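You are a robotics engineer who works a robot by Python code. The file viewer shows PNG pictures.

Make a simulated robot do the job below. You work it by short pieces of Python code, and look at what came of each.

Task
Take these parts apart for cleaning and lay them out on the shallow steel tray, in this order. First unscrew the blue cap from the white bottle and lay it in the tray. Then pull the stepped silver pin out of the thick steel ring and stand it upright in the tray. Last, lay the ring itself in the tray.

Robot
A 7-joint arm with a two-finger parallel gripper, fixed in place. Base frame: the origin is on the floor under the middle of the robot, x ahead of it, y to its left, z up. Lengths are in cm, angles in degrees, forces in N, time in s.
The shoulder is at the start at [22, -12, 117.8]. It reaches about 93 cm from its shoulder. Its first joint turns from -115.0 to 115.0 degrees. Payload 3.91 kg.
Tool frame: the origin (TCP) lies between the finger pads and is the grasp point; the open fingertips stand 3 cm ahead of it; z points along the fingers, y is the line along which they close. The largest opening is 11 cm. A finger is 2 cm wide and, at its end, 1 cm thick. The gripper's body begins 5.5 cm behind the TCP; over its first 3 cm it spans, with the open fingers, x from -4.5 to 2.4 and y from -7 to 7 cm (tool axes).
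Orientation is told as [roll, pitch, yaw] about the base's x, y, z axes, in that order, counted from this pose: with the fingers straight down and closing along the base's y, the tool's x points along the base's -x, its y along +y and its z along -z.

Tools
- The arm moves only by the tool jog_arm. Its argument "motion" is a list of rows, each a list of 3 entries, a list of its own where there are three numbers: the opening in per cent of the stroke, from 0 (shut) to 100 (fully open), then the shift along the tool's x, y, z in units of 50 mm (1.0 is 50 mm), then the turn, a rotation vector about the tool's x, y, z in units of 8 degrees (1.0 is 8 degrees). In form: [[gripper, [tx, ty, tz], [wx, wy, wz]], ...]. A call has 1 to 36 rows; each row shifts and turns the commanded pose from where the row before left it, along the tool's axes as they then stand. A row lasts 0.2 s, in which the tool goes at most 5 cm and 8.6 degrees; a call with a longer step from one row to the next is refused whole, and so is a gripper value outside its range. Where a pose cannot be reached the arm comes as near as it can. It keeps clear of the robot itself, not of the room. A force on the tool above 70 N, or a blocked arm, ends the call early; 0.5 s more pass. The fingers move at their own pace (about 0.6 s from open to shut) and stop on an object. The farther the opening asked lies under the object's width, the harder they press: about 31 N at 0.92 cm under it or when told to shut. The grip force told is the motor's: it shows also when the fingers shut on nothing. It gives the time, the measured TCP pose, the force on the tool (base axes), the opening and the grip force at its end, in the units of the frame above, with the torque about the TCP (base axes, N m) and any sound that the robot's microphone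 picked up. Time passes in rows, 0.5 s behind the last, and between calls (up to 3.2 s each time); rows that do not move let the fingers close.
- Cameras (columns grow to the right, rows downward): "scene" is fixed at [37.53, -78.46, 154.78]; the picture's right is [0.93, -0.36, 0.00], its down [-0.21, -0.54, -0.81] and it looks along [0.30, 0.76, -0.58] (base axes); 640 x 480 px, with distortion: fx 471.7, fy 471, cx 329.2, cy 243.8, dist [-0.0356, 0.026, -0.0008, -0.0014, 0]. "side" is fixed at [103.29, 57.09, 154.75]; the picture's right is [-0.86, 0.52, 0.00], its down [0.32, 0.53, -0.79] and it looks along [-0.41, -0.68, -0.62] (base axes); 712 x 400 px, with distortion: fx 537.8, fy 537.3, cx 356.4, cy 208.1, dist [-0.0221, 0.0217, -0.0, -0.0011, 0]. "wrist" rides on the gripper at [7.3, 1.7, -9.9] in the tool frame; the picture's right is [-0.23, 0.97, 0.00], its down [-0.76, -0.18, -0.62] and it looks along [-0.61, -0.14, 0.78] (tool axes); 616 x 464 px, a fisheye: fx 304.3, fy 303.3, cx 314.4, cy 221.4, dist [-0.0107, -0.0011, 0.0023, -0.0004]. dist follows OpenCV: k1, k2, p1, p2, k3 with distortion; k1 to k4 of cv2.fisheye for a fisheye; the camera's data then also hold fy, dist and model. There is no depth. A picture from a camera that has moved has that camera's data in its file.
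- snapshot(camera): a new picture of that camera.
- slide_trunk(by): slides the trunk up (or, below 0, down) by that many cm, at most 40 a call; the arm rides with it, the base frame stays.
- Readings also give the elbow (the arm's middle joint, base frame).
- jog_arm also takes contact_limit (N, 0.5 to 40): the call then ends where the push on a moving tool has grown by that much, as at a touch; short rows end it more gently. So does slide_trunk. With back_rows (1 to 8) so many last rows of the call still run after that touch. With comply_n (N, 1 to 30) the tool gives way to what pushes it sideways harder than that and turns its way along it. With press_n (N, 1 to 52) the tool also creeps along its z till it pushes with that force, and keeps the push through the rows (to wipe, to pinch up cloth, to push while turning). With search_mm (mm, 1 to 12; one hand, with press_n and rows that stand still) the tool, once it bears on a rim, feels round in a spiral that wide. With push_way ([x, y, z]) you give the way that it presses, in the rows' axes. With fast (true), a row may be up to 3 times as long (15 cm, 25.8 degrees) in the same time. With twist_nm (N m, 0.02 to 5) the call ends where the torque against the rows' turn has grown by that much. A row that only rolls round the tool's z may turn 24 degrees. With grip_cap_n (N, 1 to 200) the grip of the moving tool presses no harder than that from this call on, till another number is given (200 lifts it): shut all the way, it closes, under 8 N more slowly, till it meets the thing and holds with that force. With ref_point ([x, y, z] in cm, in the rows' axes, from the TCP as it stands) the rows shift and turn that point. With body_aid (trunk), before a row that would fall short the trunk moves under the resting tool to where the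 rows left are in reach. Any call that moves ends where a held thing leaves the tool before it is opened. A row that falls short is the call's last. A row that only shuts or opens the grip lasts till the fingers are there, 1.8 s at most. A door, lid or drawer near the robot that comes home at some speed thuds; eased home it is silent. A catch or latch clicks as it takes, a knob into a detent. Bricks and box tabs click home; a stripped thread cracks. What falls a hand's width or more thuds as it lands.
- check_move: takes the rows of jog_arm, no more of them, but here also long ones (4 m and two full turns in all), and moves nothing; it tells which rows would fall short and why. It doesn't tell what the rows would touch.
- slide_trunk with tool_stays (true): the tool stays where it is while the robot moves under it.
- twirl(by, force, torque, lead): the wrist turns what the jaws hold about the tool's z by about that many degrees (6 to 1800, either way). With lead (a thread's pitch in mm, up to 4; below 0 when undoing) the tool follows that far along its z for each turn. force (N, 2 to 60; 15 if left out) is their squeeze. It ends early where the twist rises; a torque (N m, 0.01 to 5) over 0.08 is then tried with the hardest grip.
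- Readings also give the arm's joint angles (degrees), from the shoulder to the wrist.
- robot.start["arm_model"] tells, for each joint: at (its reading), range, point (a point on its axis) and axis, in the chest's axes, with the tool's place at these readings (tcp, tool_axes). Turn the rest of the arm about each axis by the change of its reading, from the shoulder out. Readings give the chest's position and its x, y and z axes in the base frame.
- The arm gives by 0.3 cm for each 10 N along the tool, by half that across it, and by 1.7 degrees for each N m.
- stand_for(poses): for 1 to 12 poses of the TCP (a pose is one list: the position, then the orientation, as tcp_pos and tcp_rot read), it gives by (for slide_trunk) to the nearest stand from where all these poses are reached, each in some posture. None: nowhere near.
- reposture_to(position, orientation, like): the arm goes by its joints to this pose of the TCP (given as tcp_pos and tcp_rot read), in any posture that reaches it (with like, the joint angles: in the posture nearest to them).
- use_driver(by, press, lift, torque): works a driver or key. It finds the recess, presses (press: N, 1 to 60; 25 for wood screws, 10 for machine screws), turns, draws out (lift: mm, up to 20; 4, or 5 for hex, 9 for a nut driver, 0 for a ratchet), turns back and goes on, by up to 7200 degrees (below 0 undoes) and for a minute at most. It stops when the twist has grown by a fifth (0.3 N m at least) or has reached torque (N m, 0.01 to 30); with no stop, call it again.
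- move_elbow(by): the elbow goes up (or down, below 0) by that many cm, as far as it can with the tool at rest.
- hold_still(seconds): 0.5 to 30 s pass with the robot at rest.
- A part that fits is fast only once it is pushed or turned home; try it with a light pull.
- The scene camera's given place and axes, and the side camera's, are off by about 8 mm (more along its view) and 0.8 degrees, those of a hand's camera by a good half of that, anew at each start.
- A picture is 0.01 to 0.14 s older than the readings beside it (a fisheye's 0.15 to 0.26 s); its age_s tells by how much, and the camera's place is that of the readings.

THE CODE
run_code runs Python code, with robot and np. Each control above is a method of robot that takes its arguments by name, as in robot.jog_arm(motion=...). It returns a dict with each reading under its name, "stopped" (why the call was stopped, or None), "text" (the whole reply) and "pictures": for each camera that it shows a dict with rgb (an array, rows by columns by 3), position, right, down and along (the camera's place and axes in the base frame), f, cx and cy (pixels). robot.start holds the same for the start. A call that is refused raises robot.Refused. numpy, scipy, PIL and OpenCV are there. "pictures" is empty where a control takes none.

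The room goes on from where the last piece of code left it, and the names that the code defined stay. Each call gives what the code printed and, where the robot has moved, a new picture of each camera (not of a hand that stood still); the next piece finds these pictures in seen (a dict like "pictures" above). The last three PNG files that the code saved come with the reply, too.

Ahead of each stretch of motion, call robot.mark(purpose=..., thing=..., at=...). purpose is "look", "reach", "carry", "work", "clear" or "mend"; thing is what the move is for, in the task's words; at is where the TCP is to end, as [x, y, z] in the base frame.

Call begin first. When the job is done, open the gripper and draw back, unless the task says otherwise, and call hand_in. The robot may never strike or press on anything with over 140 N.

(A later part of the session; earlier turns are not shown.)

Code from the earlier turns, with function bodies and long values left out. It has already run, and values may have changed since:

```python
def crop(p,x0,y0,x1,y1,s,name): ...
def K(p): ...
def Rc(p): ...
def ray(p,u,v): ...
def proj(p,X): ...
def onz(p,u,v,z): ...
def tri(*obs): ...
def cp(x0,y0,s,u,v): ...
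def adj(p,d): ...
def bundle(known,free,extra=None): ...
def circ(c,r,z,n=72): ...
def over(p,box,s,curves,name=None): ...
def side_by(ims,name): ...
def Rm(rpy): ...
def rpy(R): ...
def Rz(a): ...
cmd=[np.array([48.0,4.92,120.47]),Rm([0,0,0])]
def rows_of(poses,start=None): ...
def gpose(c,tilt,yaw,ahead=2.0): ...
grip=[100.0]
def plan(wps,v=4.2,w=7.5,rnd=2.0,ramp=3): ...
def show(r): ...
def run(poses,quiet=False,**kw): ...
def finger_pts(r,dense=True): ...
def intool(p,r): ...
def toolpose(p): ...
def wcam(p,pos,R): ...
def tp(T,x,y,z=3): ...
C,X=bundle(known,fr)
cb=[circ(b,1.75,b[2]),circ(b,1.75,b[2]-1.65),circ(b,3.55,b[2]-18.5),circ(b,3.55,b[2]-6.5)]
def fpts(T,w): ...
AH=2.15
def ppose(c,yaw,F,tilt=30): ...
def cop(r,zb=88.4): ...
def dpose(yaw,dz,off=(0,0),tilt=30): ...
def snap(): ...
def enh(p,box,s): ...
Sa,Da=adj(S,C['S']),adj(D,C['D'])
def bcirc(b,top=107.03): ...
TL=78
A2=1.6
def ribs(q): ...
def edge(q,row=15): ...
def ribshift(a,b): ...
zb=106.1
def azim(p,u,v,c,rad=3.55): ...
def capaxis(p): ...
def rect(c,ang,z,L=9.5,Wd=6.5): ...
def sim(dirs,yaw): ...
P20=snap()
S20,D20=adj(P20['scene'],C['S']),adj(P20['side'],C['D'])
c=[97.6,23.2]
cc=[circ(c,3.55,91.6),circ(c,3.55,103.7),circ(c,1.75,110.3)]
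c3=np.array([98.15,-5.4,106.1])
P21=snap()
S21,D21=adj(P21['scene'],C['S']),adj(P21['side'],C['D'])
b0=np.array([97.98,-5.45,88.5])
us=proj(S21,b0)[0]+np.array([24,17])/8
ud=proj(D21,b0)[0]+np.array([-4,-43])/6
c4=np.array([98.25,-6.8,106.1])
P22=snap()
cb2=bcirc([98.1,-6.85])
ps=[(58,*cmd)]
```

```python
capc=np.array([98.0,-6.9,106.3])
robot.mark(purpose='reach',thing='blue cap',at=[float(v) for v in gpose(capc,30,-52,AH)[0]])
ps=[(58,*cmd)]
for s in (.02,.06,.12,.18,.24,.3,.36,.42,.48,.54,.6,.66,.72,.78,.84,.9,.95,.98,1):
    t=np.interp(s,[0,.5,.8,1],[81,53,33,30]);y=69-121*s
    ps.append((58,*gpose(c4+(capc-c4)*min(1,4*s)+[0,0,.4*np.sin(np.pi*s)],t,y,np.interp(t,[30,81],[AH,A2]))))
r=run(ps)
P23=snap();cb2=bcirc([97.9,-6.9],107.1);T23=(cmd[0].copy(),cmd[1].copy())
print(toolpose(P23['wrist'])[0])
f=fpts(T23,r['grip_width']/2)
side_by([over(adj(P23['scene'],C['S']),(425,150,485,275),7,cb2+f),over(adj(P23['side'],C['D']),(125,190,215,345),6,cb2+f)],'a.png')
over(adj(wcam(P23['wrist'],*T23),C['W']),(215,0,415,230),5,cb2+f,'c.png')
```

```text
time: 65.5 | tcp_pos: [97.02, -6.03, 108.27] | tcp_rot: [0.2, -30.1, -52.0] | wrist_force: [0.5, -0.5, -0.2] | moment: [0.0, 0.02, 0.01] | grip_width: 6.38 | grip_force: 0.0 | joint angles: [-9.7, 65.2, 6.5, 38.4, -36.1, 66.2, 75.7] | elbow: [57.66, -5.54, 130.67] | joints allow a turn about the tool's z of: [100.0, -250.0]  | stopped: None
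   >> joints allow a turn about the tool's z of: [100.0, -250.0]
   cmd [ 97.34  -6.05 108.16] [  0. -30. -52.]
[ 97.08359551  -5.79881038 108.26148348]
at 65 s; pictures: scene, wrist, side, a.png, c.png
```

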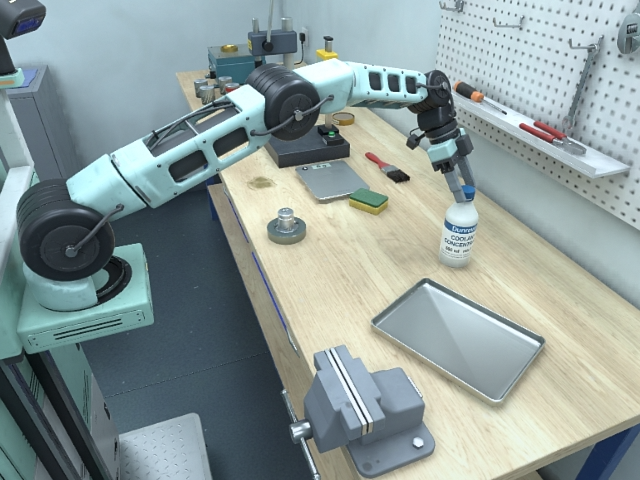

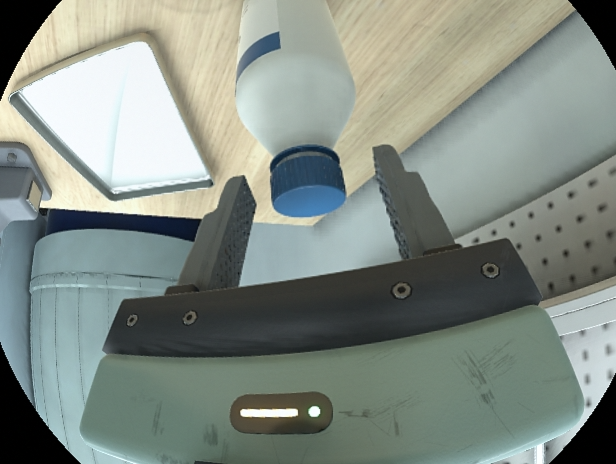

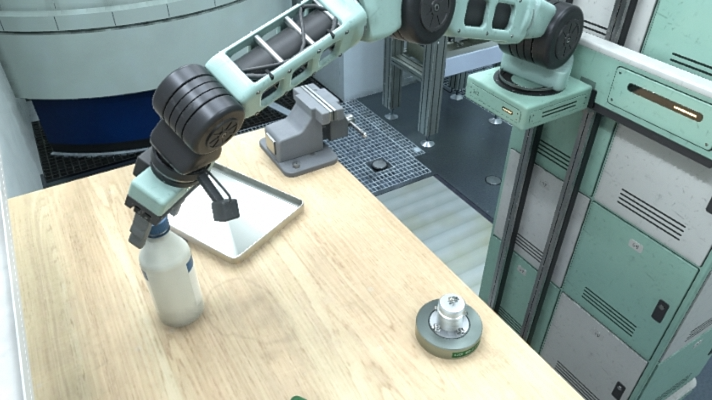

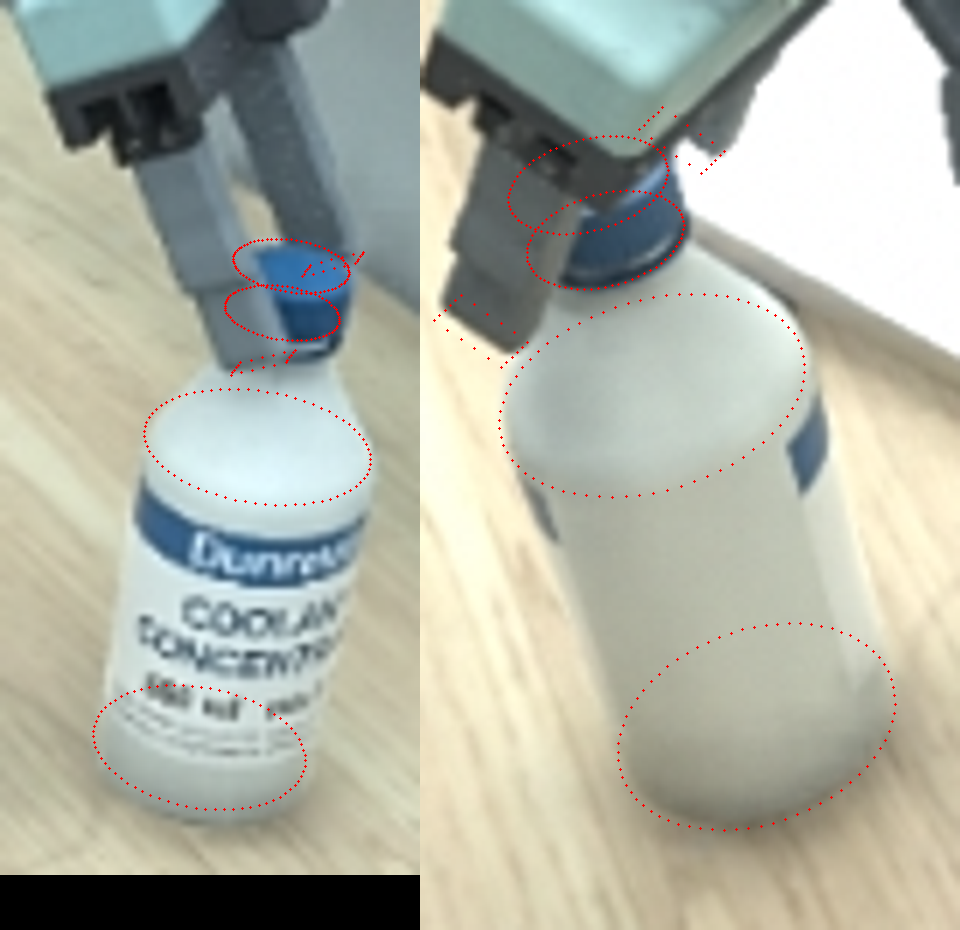

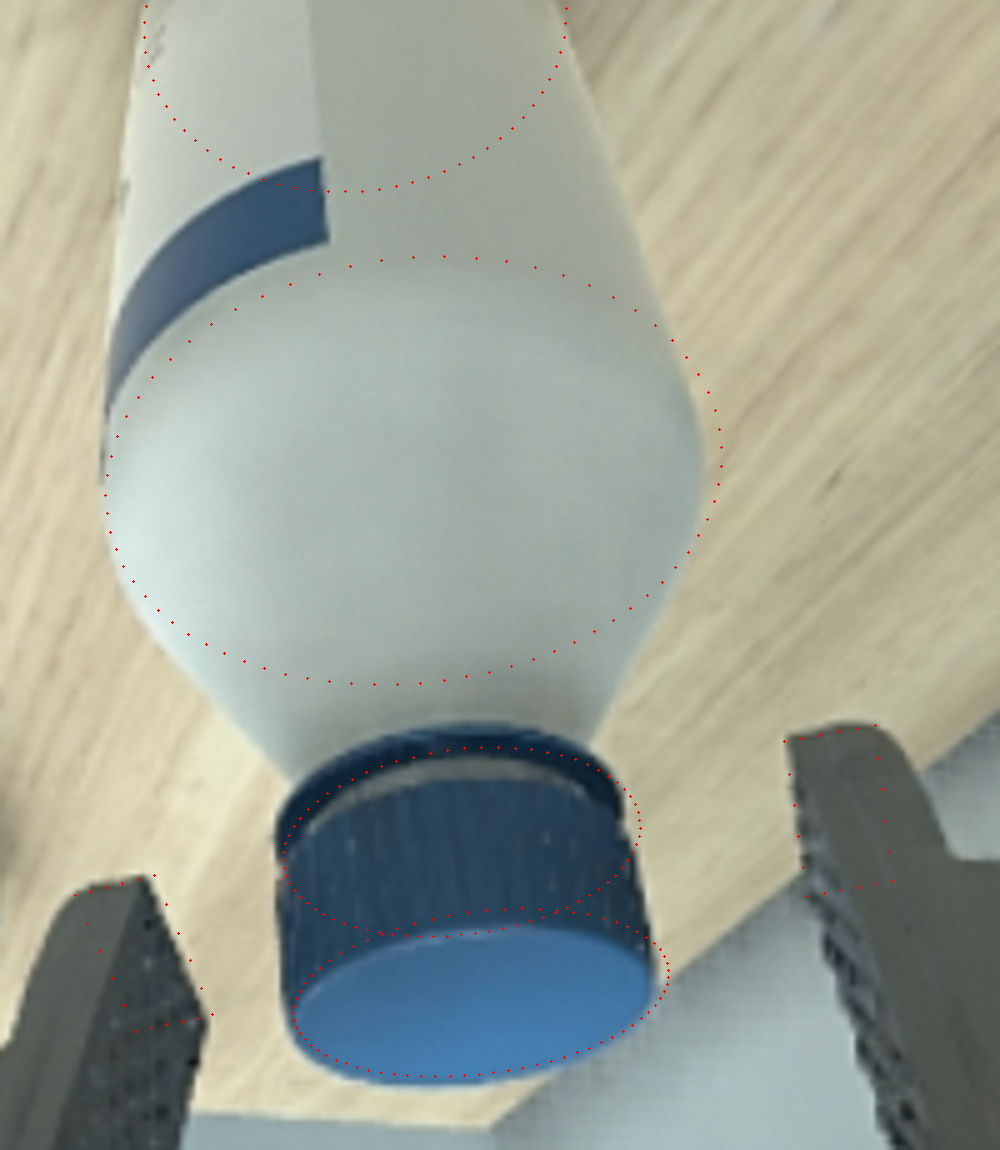

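```python
capc=np.array([98.0,-7.2,106.33]); YA,YB=-52,59
def ease(a,b,n):
    sp=np.array([min(1,(i+1)/2.5,(n-i)/2.5) for i in range(n)]);return a+(b-a)*np.cumsum(sp)/sp.sum()
def stroke(press=1.0,rise=0.1):
    ps=[(min(grip[0],44),*dpose(YA,0)),(0,*dpose(YA,0)),(0,*dpose(YA,press*.6)),(0,*dpose(YA+1,press))]
    ps+=[(0,*dpose(y,press-rise*(y-YA)/(YB-YA),tilt=29.7)) for y in ease(YA+1,YB,15)]
    return ps
robot.mark(purpose='work',thing='blue cap',at=[float(v) for v in gpose(capc,30,YB,AH)[0]])
ps=stroke();print(robot.check_move(motion=rows_of(ps))['text'])
r=run(ps);print(cop(r))
P24=snap()
side_by([over(q['scene'],(425,170,490,275),8,[]) for q in(P23,P24)],'a.png')
```

```text
every row is in reach
time: 69.9 | tcp_pos: [97.18, -8.04, 108.36] | tcp_rot: [0.1, -30.7, 58.6] | wrist_force: [0.2, 1.5, 19.2] | moment: [0.29, 0.04, -0.1] | grip_width: 3.43 | grip_force: 31.5 | joint angles: [20.0, 73.2, 59.1, 39.4, -31.8, 64.4, -51.9] | elbow: [57.97, -21.48, 127.1] | joints allow a turn about the tool's z of: [240.0, -120.0]  | stopped: None
   >> joints allow a turn about the tool's z of: [240.0, -120.0]
   cmd [ 97.45  -8.11 107.3 ] [  0.  -29.7  59. ]
[96.76 -8.09]
at 70 s; pictures: scene, wrist, side, a.png
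```

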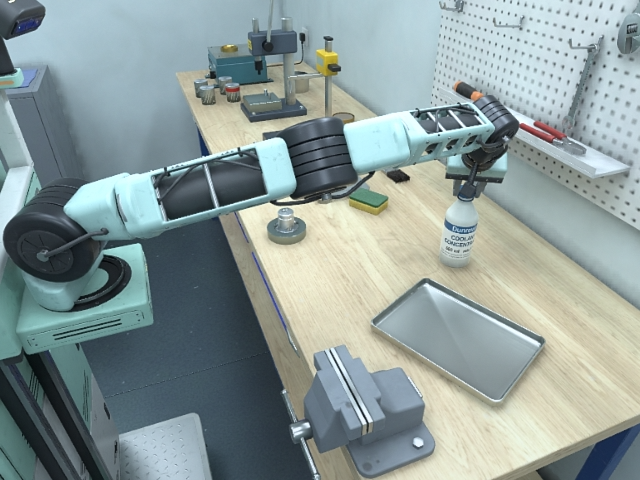

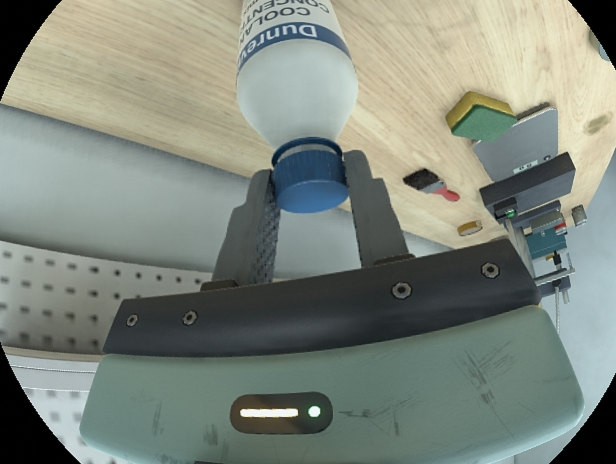

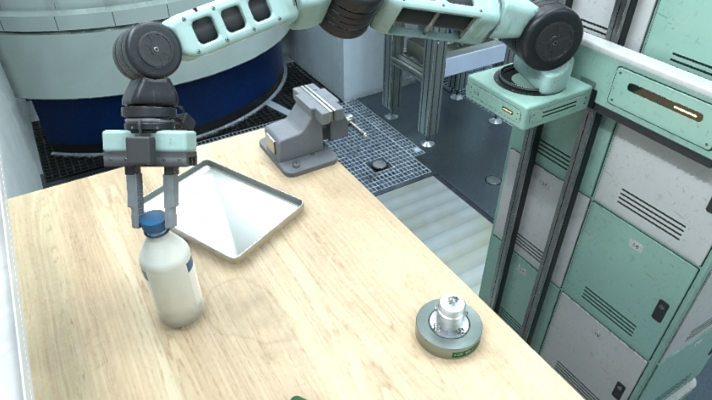

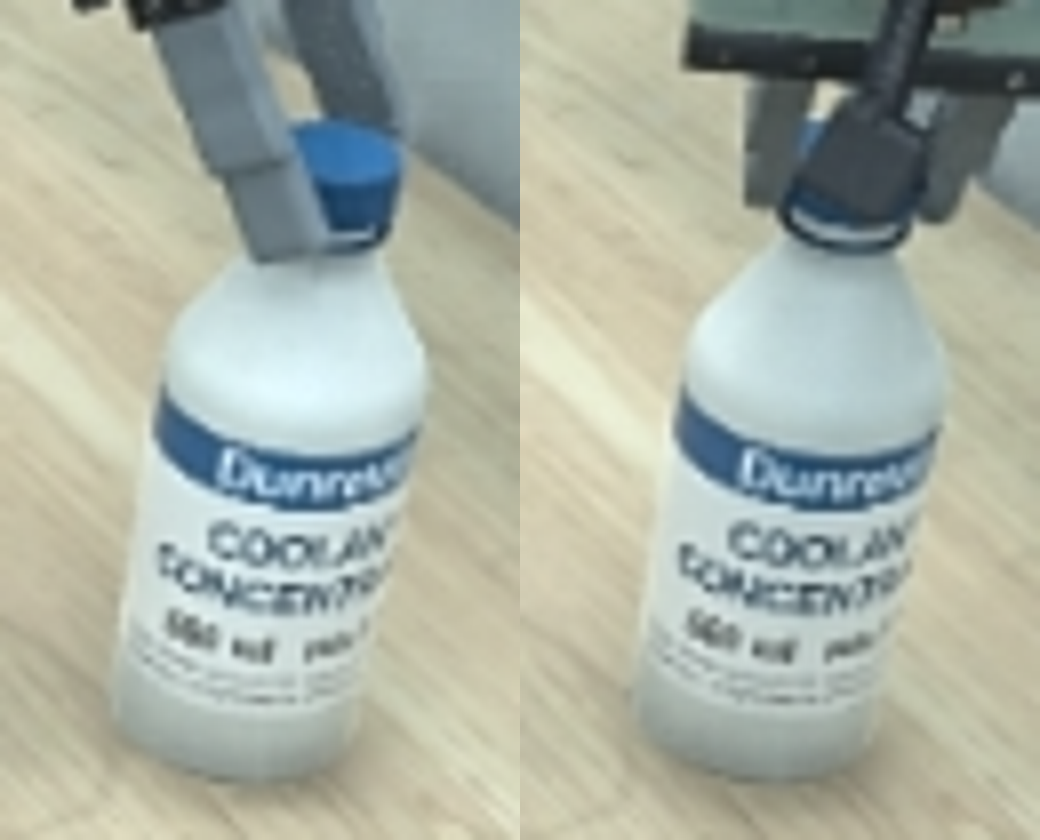

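```python
def back(unload=True):
    ps=[(0,*dpose(YB,d)) for d in ((0.4,-0.15) if unload else (-0.2,))]
    ps+=[(46,*ps[-1][1:])]
    return ps+[(46,*dpose(y,-0.15*(y-YA)/(YB-YA))) for y in ease(YB,YA,15)]
def pull(): return [(0,*dpose(YB,d)) for d in (.3,-.2,-.55,-.55,-.55,-.55)]
run(back(),quiet=True)
capc[2]+=0.03
r=run(stroke(0.8)+pull())
P25=snap()
side_by([over(P25['scene'],(425,170,490,275),7,[]),over(P25['wrist'],(240,90,390,230),5,[])],'a.png')
```

```text
time: 79.6 | tcp_pos: [97.16, -8.1, 108.82] | tcp_rot: [0.1, -29.9, 58.9] | wrist_force: [0.0, 0.6, 0.4] | mean force: [0.33, -0.17, -0.19] | moment: [-0.01, 0.0, 0.0] | grip_width: 3.48 | grip_force: 30.9 | joint angles: [19.7, 72.8, 59.1, 39.0, -32.3, 65.3, -51.7] | elbow: [58.09, -21.07, 127.46] | joints allow a turn about the tool's z of: [240.0, -120.0]  | stopped: None
   >> mean force: [0.33, -0.17, -0.19]
   >> joints allow a turn about the tool's z of: [240.0, -120.0]
   cmd [ 97.45  -8.12 108.77] [  0. -30.  59.]
at 80 s; pictures: scene, wrist, side, a.png
```

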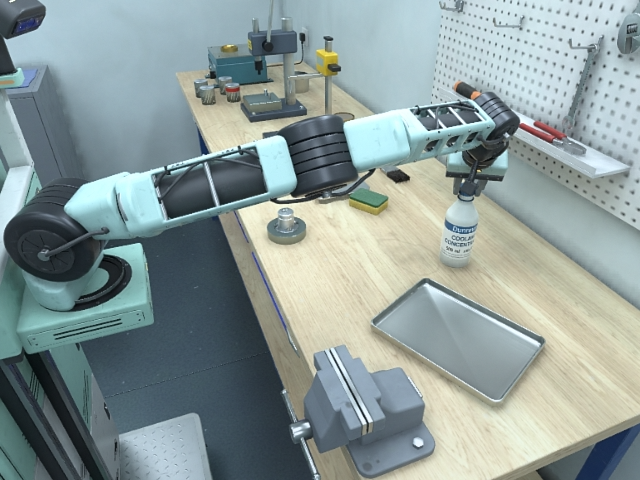

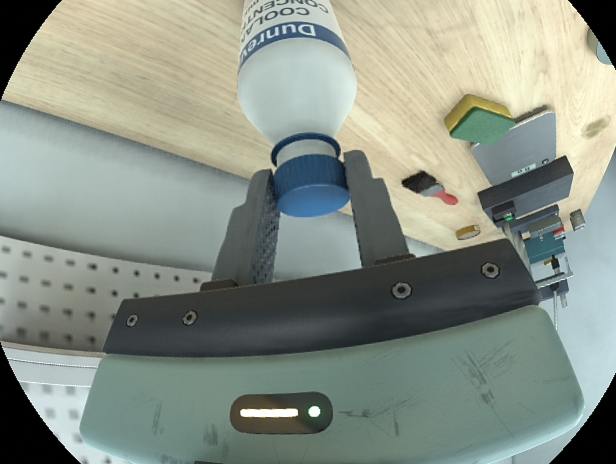

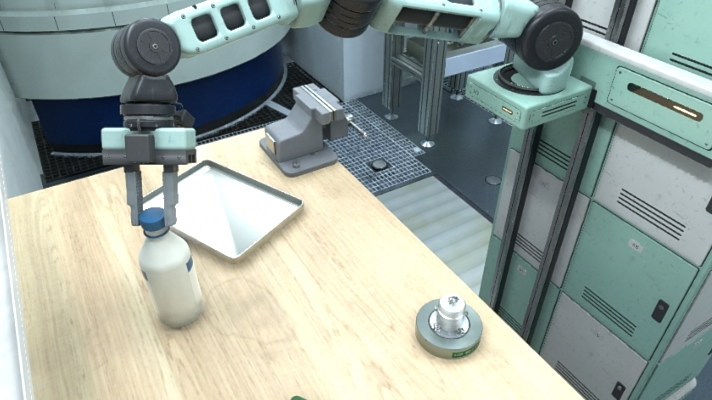

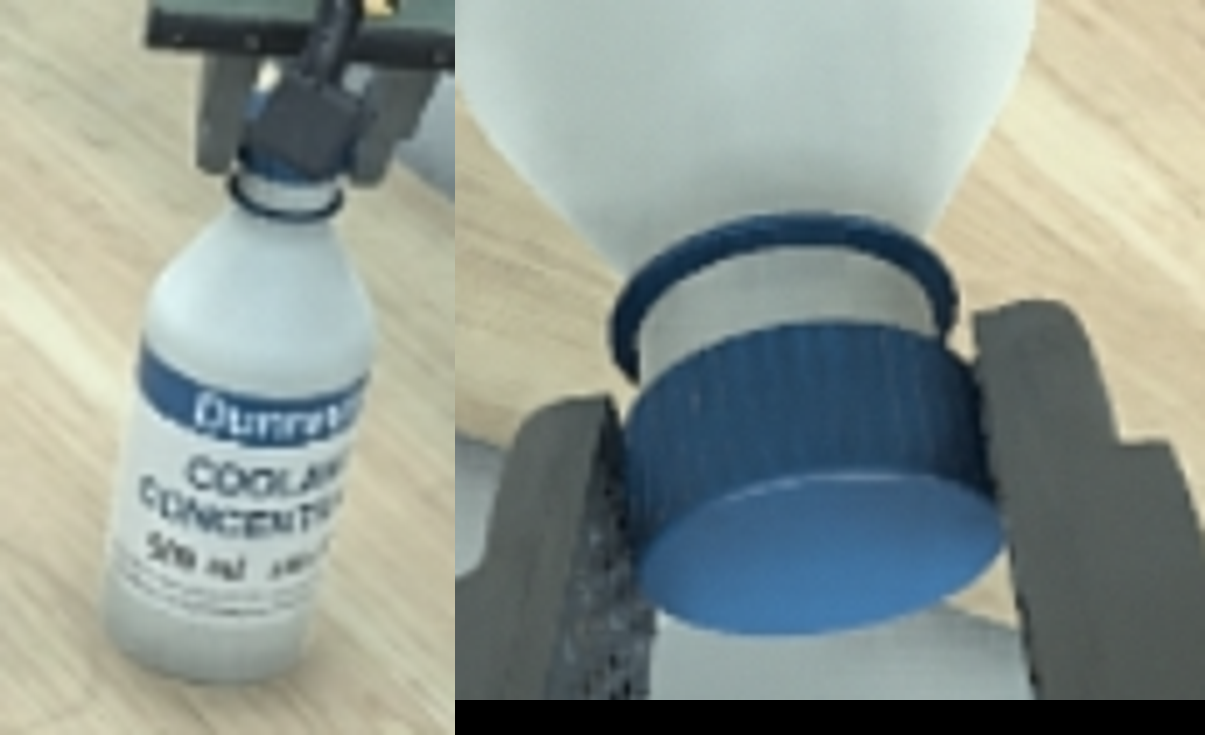

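```python
tc=np.array([83.75,-29.05]);tu=np.array([.423,-.906]);tv=np.array([.906,.423])
cp_=np.r_[tc+8.3*tu+4.3*tv,89.6]
robot.mark(purpose='carry',thing='blue cap',at=[float(v) for v in gpose(cp_,27,10,AH)[0]])
ps=[(0,*dpose(YB,d)) for d in (-.9,-1.5,-2.3,-3.2)]
save=list(cmd);cmd[:]=ps[-1][1:]
ps+=plan([(0,*gpose([96.3,-14,110],30,50,AH)),(0,*gpose(cp_+[0.2,1,9],27,13,AH)),(0,*gpose(cp_+[0,0,1.2],27,10,AH))],v=3.6,rnd=2.5,ramp=2)
cmd[:]=save
print(len(ps),robot.check_move(motion=rows_of(ps))['text'])
r=run(ps)
r=run([(0,*gpose(cp_+[0,0,h],27,10,AH)) for h in np.arange(.95,-.7,-.2)],contact_limit=2.5)
```

```text
17 every row is in reach
time: 84.0 | tcp_pos: [89.97, -34.94, 92.89] | tcp_rot: [0.3, -26.8, 10.2] | wrist_force: [0.9, 0.2, 0.0] | moment: [0.0, 0.0, -0.01] | grip_width: 3.48 | grip_force: 31.1 | joint angles: [42.2, 70.4, 39.1, 68.0, -37.9, 30.0, -13.6] | elbow: [51.11, -35.01, 127.77] | joints allow a turn about the tool's z of: [240.0, -170.0]  | stopped: None
   >> joints allow a turn about the tool's z of: [240.0, -170.0]
   cmd [ 90.2  -34.92  92.72] [  0. -27.  10.]
time: 86.2 | tcp_pos: [89.87, -34.83, 91.38] | tcp_rot: [0.3, -26.8, 10.2] | wrist_force: [-1.2, -0.6, 1.5] | moment: [-0.02, 0.05, -0.04] | grip_width: 3.48 | grip_force: 31.1 | joint angles: [41.8, 71.5, 38.3, 67.8, -38.1, 28.8, -13.6] | elbow: [51.15, -34.96, 127.02] | joints allow a turn about the tool's z of: [240.0, -170.0]  | stopped: stopped in row 8: the force on the tool changed by as much as was asked; the commanded pose now lies on the row's line, as far along as the tool got
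   >> joints allow a turn about the tool's z of: [240.0, -170.0]
   >> stopped in row 8: the force on the tool changed by as much as was asked; the commanded pose now lies on the row's line, as far along as the tool got
   cmd [ 89.87 -34.83  91.38] [  0.3 -26.8  10.2]
at 86 s; pictures: scene, wrist, side
```

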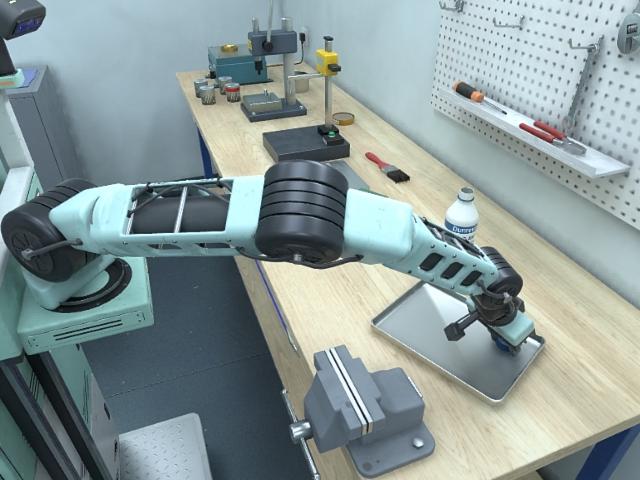

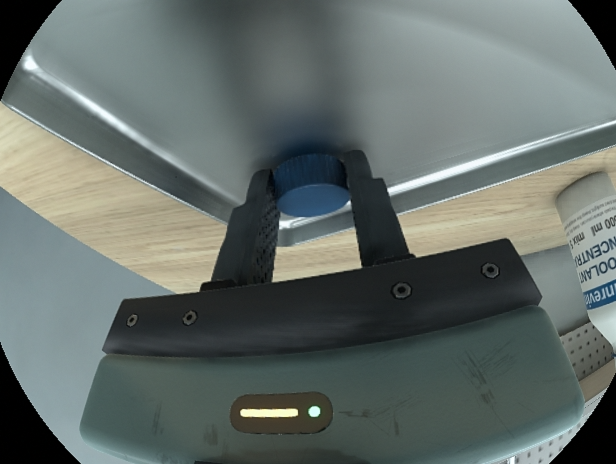

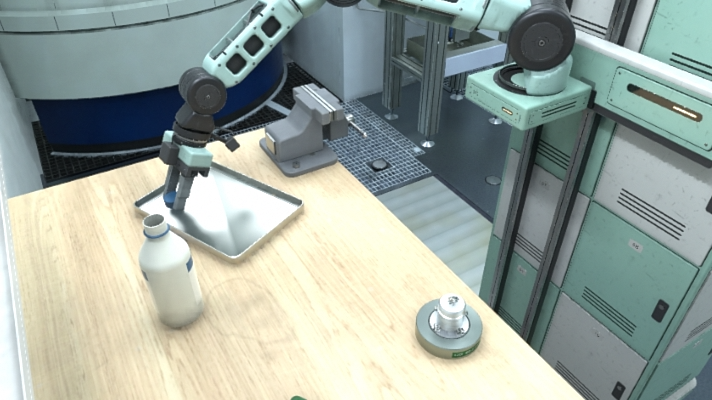

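```python
cmd[:]=[np.array([90.2,-34.92,91.25]),Rm([0,-27,10])]; bias=np.array([-.25,.08,.15])
S23=adj(P23['scene'],C['S']);W25=adj(P25['wrist'],C['W'])
sc_,sa_=[89.9,23.3],123
cv=[rect(sc_,sa_,90.8),rect(sc_,sa_,88.15)]
side_by([over(S23,(340,175,400,225),12,cv),over(W25,(435,85,545,150),7,cv)],'a.png')
over(Sa,(405,180,460,230),12,[rect([104.85,14.8],79,90.9),rect([104.85,14.8],79,88.3)],'b.png')
for t,yw,x in((52,-5,103.6),(54,-5,103.6),(54,-2,103.2),(52,0,102.8)):
    print(t,yw,x,robot.check_move(motion=rows_of([(50,[84,-7,102],Rm([0,-40,20])),(100,*gpose([89,22.5,89.8],50,33,2.2)),(78,*gpose([x,15,92],t,yw,2.2)),(78,*gpose([x,15,90],t,yw,2.2))]))['text'][:200])
```

```text
52 -5 103.6 every row is in reach
54 -5 103.6 every row is in reach
54 -2 103.2 every row is in reach
52 0 102.8 every row is in reach
at 86 s; pictures: scene, wrist, side, a.png, b.png
```

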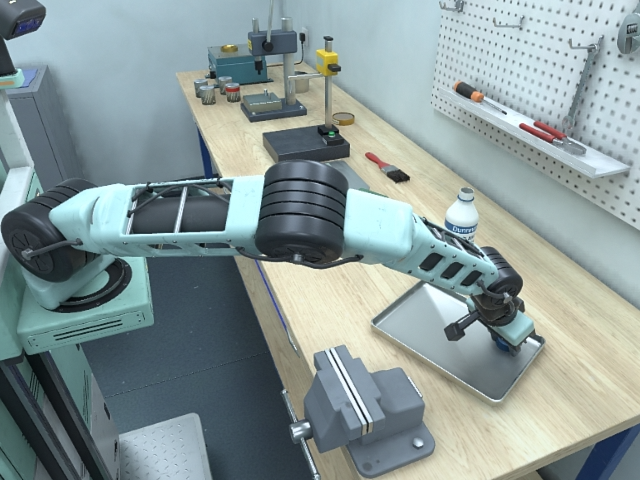

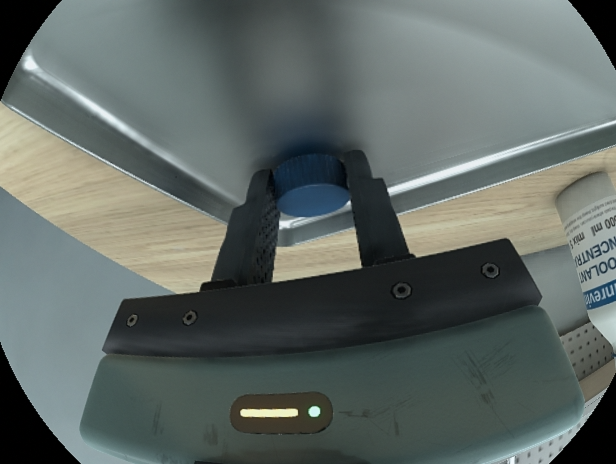

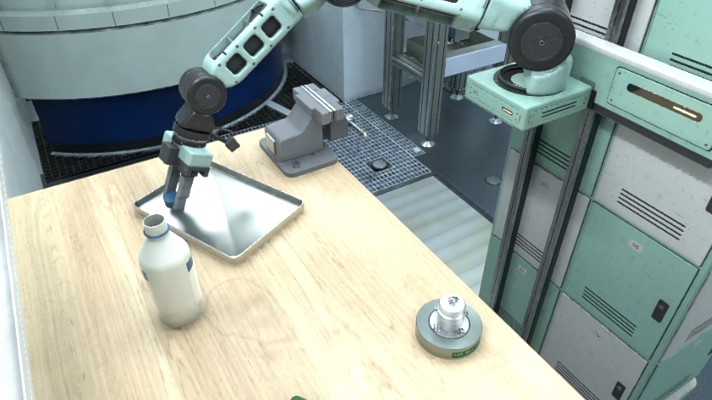

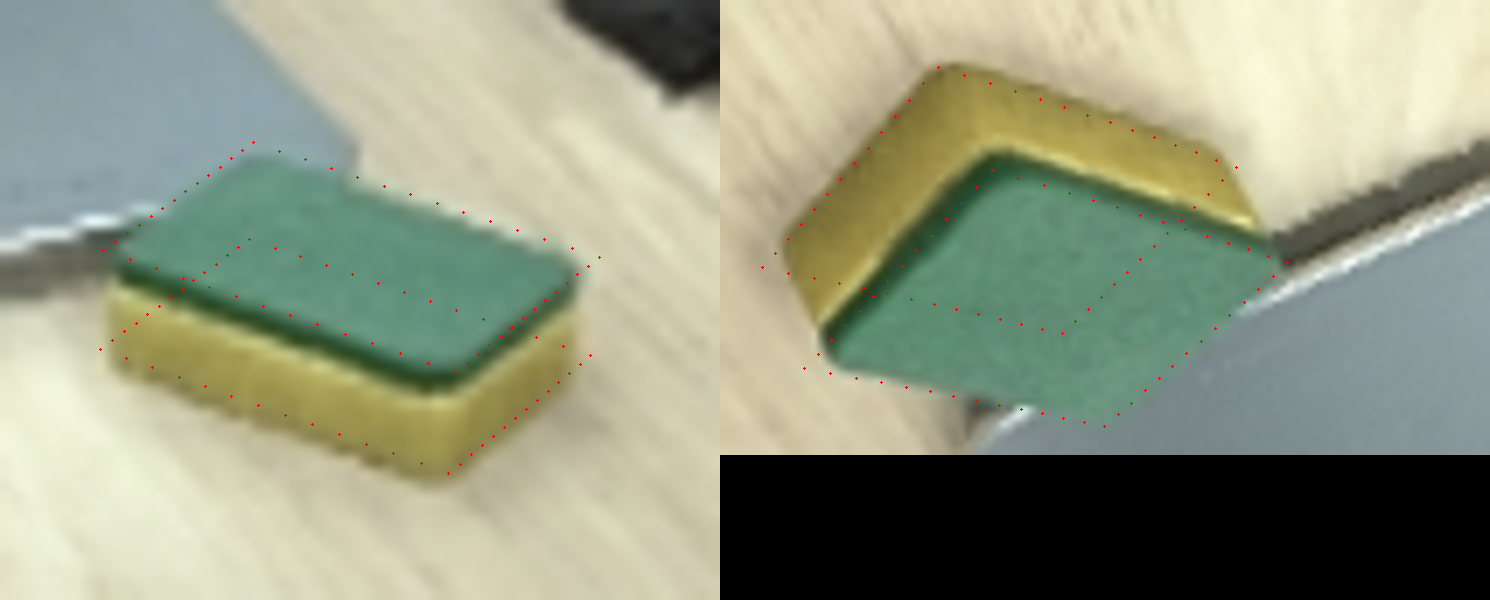

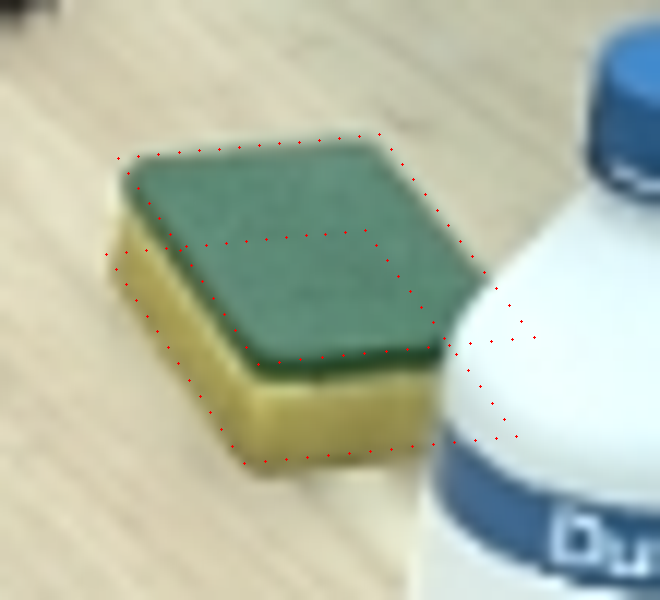

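```python
p0,R0_=cmd
robot.mark(purpose='clear',thing='blue cap',at=[float(v) for v in p0+[-1.5,0,5]])
sg=np.array([89.05,22.47,89.6]);TS=52
run([(50,p0+[0,0,.08],R0_),(50,p0+[0,0,.08],R0_)],quiet=True)
robot.mark(purpose='mend',thing='sponge',at=[float(v) for v in gpose(sg,TS,33,2.2)[0]])
ps=plan([(52,p0+[-1.5,0,6.5],Rm([0,-29,11])),(85,[82,-8,101],Rm([0,-40,21])),(100,*gpose(sg+[-1.2,-1.0,7.5],TS,33,2.2)),(100,*gpose(sg+[0,0,3],TS,33,2.2)),(100,*gpose(sg,TS,33,2.2))],v=4.0,rnd=1.6,ramp=4)
print(len(ps),robot.check_move(motion=rows_of(ps))['text'])
r=run(ps)
```

```text
22 every row is in reach
time: 92.6 | tcp_pos: [87.22, 21.62, 91.23] | tcp_rot: [0.3, -51.9, 32.7] | wrist_force: [0.5, -0.3, 0.3] | moment: [0.04, 0.0, 0.0] | grip_width: 10.79 | grip_force: 0.1 | joint angles: [-23.0, 64.7, 4.2, 83.4, -12.0, -19.8, 3.4] | elbow: [55.07, 2.34, 130.69] | joints allow a turn about the tool's z of: [280.0, -290.0]  | stopped: None
   >> joints allow a turn about the tool's z of: [280.0, -290.0]
   cmd [87.6  21.53 90.95] [  0. -52.  33.]
at 93 s; pictures: scene, wrist, side
```

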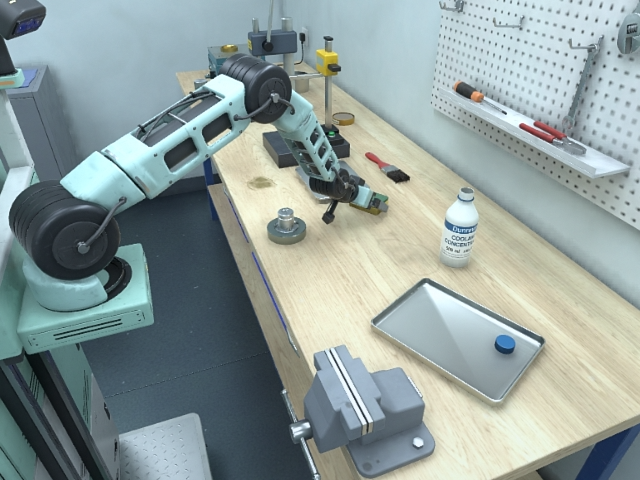

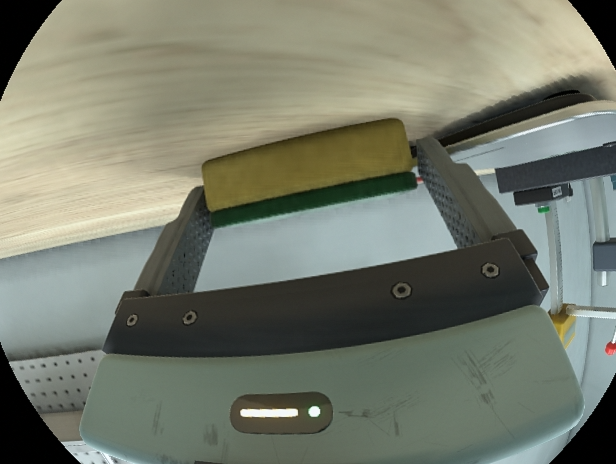

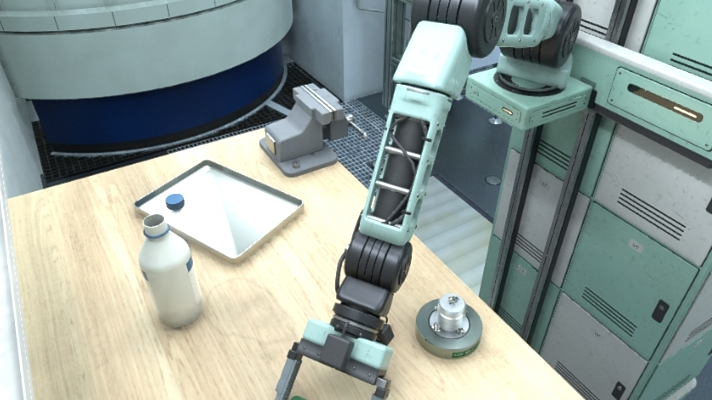

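```python
sh=np.array([103.8,14.97,89.8])
robot.mark(purpose='mend',thing='sponge',at=[float(v) for v in gpose(sh,54,-8,2.2)[0]])
r=run([(80,*cmd),(80,*cmd)])
ps=plan([(80,*gpose(sg+[0,-.3,2.6],TS,32,2.2)),(80,*gpose(sh+[-.3,0,2.6],54,-7,2.2)),(80,*gpose(sh,54,-8,2.2))],v=2.4,w=5,rnd=1.0,ramp=3)
print(len(ps),robot.check_move(motion=rows_of(ps))['text'])
r=run(ps)
P26=snap()
over(adj(P26['scene'],C['S']),(390,165,470,235),11,[rect([104.85,14.8],79,90.9),rect([104.85,14.8],79,88.3)],'b.png')
```

```text
time: 93.6 | tcp_pos: [87.21, 21.65, 91.22] | tcp_rot: [-0.3, -52.2, 33.1] | wrist_force: [-0.2, 0.3, 0.6] | mean force: [0.07, -0.16, 0.36] | moment: [0.02, 0.02, 0.0] | grip_width: 8.9 | grip_force: 1.8 | joint angles: [-23.4, 64.7, 3.7, 83.5, -11.6, -20.3, 3.2] | elbow: [55.03, 2.72, 130.46] | joints allow a turn about the tool's z of: [280.0, -290.0]  | stopped: None
   >> mean force: [0.07, -0.16, 0.36]
   >> joints allow a turn about the tool's z of: [280.0, -290.0]
   cmd [87.6  21.53 90.95] [  0. -52.  33.]
13 every row is in reach
time: 96.7 | tcp_pos: [101.69, 15.14, 91.38] | tcp_rot: [0.1, -54.2, -7.7] | wrist_force: [0.6, 0.1, 0.3] | moment: [0.0, 0.0, 0.02] | grip_width: 8.86 | grip_force: 2.1 | joint angles: [-39.2, 94.8, -63.3, 33.2, 33.8, 22.5, 43.3] | elbow: [53.76, 9.28, 112.54] | joints allow a turn about the tool's z of: [140.0, -250.0]  | stopped: None
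   >> joints allow a turn about the tool's z of: [140.0, -250.0]
   cmd [102.04  15.22  91.09] [ -0. -54.  -8.]
at 97 s; pictures: scene, wrist, side, b.png
```

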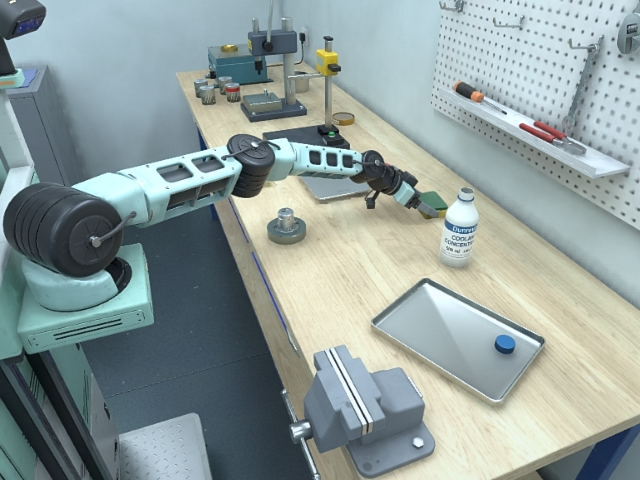

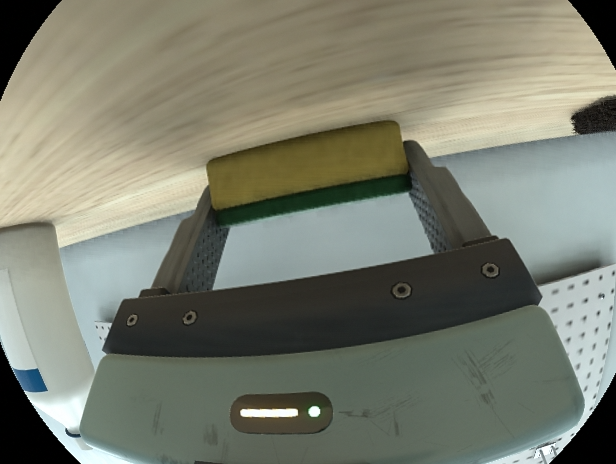

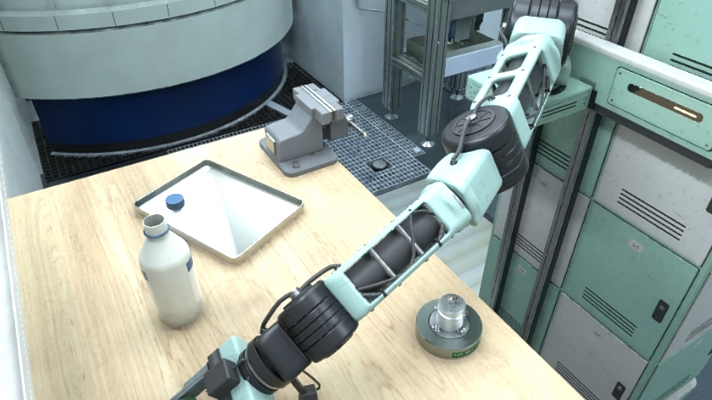

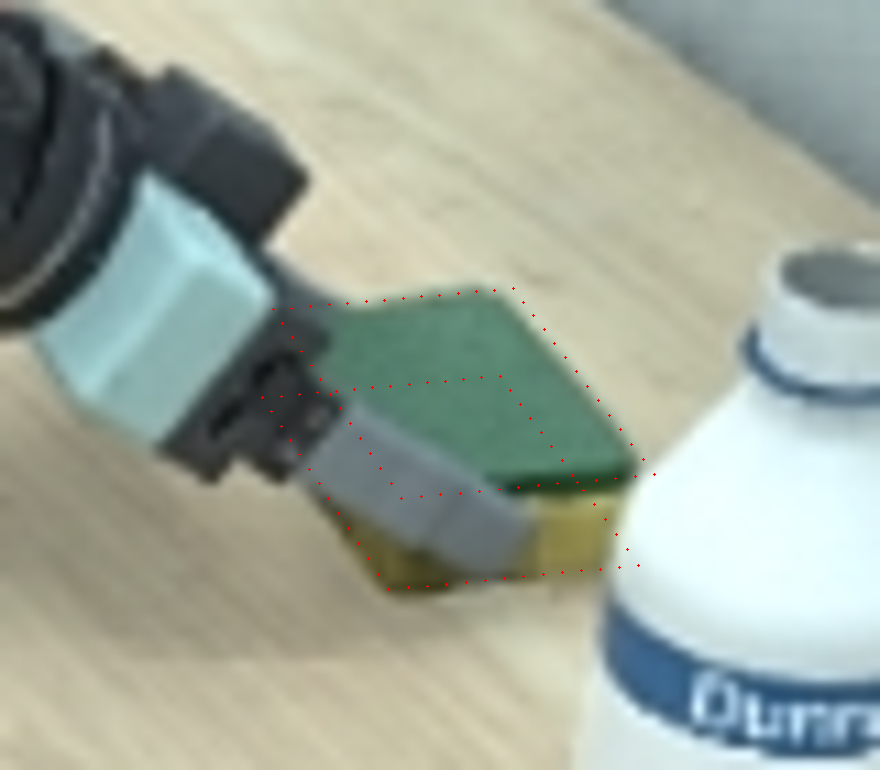

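```python
pin=np.array([64.07,17.87]);Rp=Rm([0,0,15])
robot.mark(purpose='clear',thing='sponge',at=[float(v) for v in cmd[0]+[-5,.6,4.5]])
run([(100,*cmd),(100,*cmd)],quiet=True)
robot.mark(purpose='reach',thing='stepped silver pin',at=[64.1,17.9,94.4])
pp=np.r_[pin,101.0]-bias
ps=plan([(100,cmd[0]+[-5,.65,4.5],Rm([0,-52,-7])),(70,pp+[5,0,4],Rm([0,-4,14])),(62,pp,Rp)],v=4.0,rnd=2,ramp=4)
print(len(ps),robot.check_move(motion=rows_of(ps))['text'])
r=run(ps)
P27=snap();T27=(cmd[0]+bias,cmd[1].copy());print(toolpose(P27['wrist'])[0])
cg=[circ(pin,1.85,94.6),circ(pin,4.9,90.0),circ(pin,4.9,87.8),circ(pin,3.0,90.0)]
f=fpts(T27,r['grip_width']/2)
side_by([over(adj(P27['scene'],C['S']),(255,170,320,255),9,cg+f),over(adj(P27['side'],C['D']),(405,245,500,365),7,cg+f)],'a.png')
over(adj(wcam(P27['wrist'],*T27),C['W']),(185,0,425,230),5,cg+f,'c.png')
```

```text
15 every row is in reach
time: 101.1 | tcp_pos: [64.04, 17.96, 101.12] | tcp_rot: [0.2, 0.0, 15.2] | wrist_force: [-0.5, -0.5, -0.6] | moment: [-0.02, -0.01, -0.04] | grip_width: 6.86 | grip_force: 0.0 | joint angles: [-53.7, 41.4, -25.3, 101.3, 24.8, 42.7, 0.2] | elbow: [39.93, 9.54, 144.12] | joints allow a turn about the tool's z of: [200.0, -240.0]  | stopped: None
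   >> joints allow a turn about the tool's z of: [200.0, -240.0]
   cmd [ 64.32  17.79 100.85] [ 0.  0. 15.]
[ 64.11742976  17.91962932 100.92643256]
at 101 s; pictures: scene, wrist, side, a.png, c.png
```

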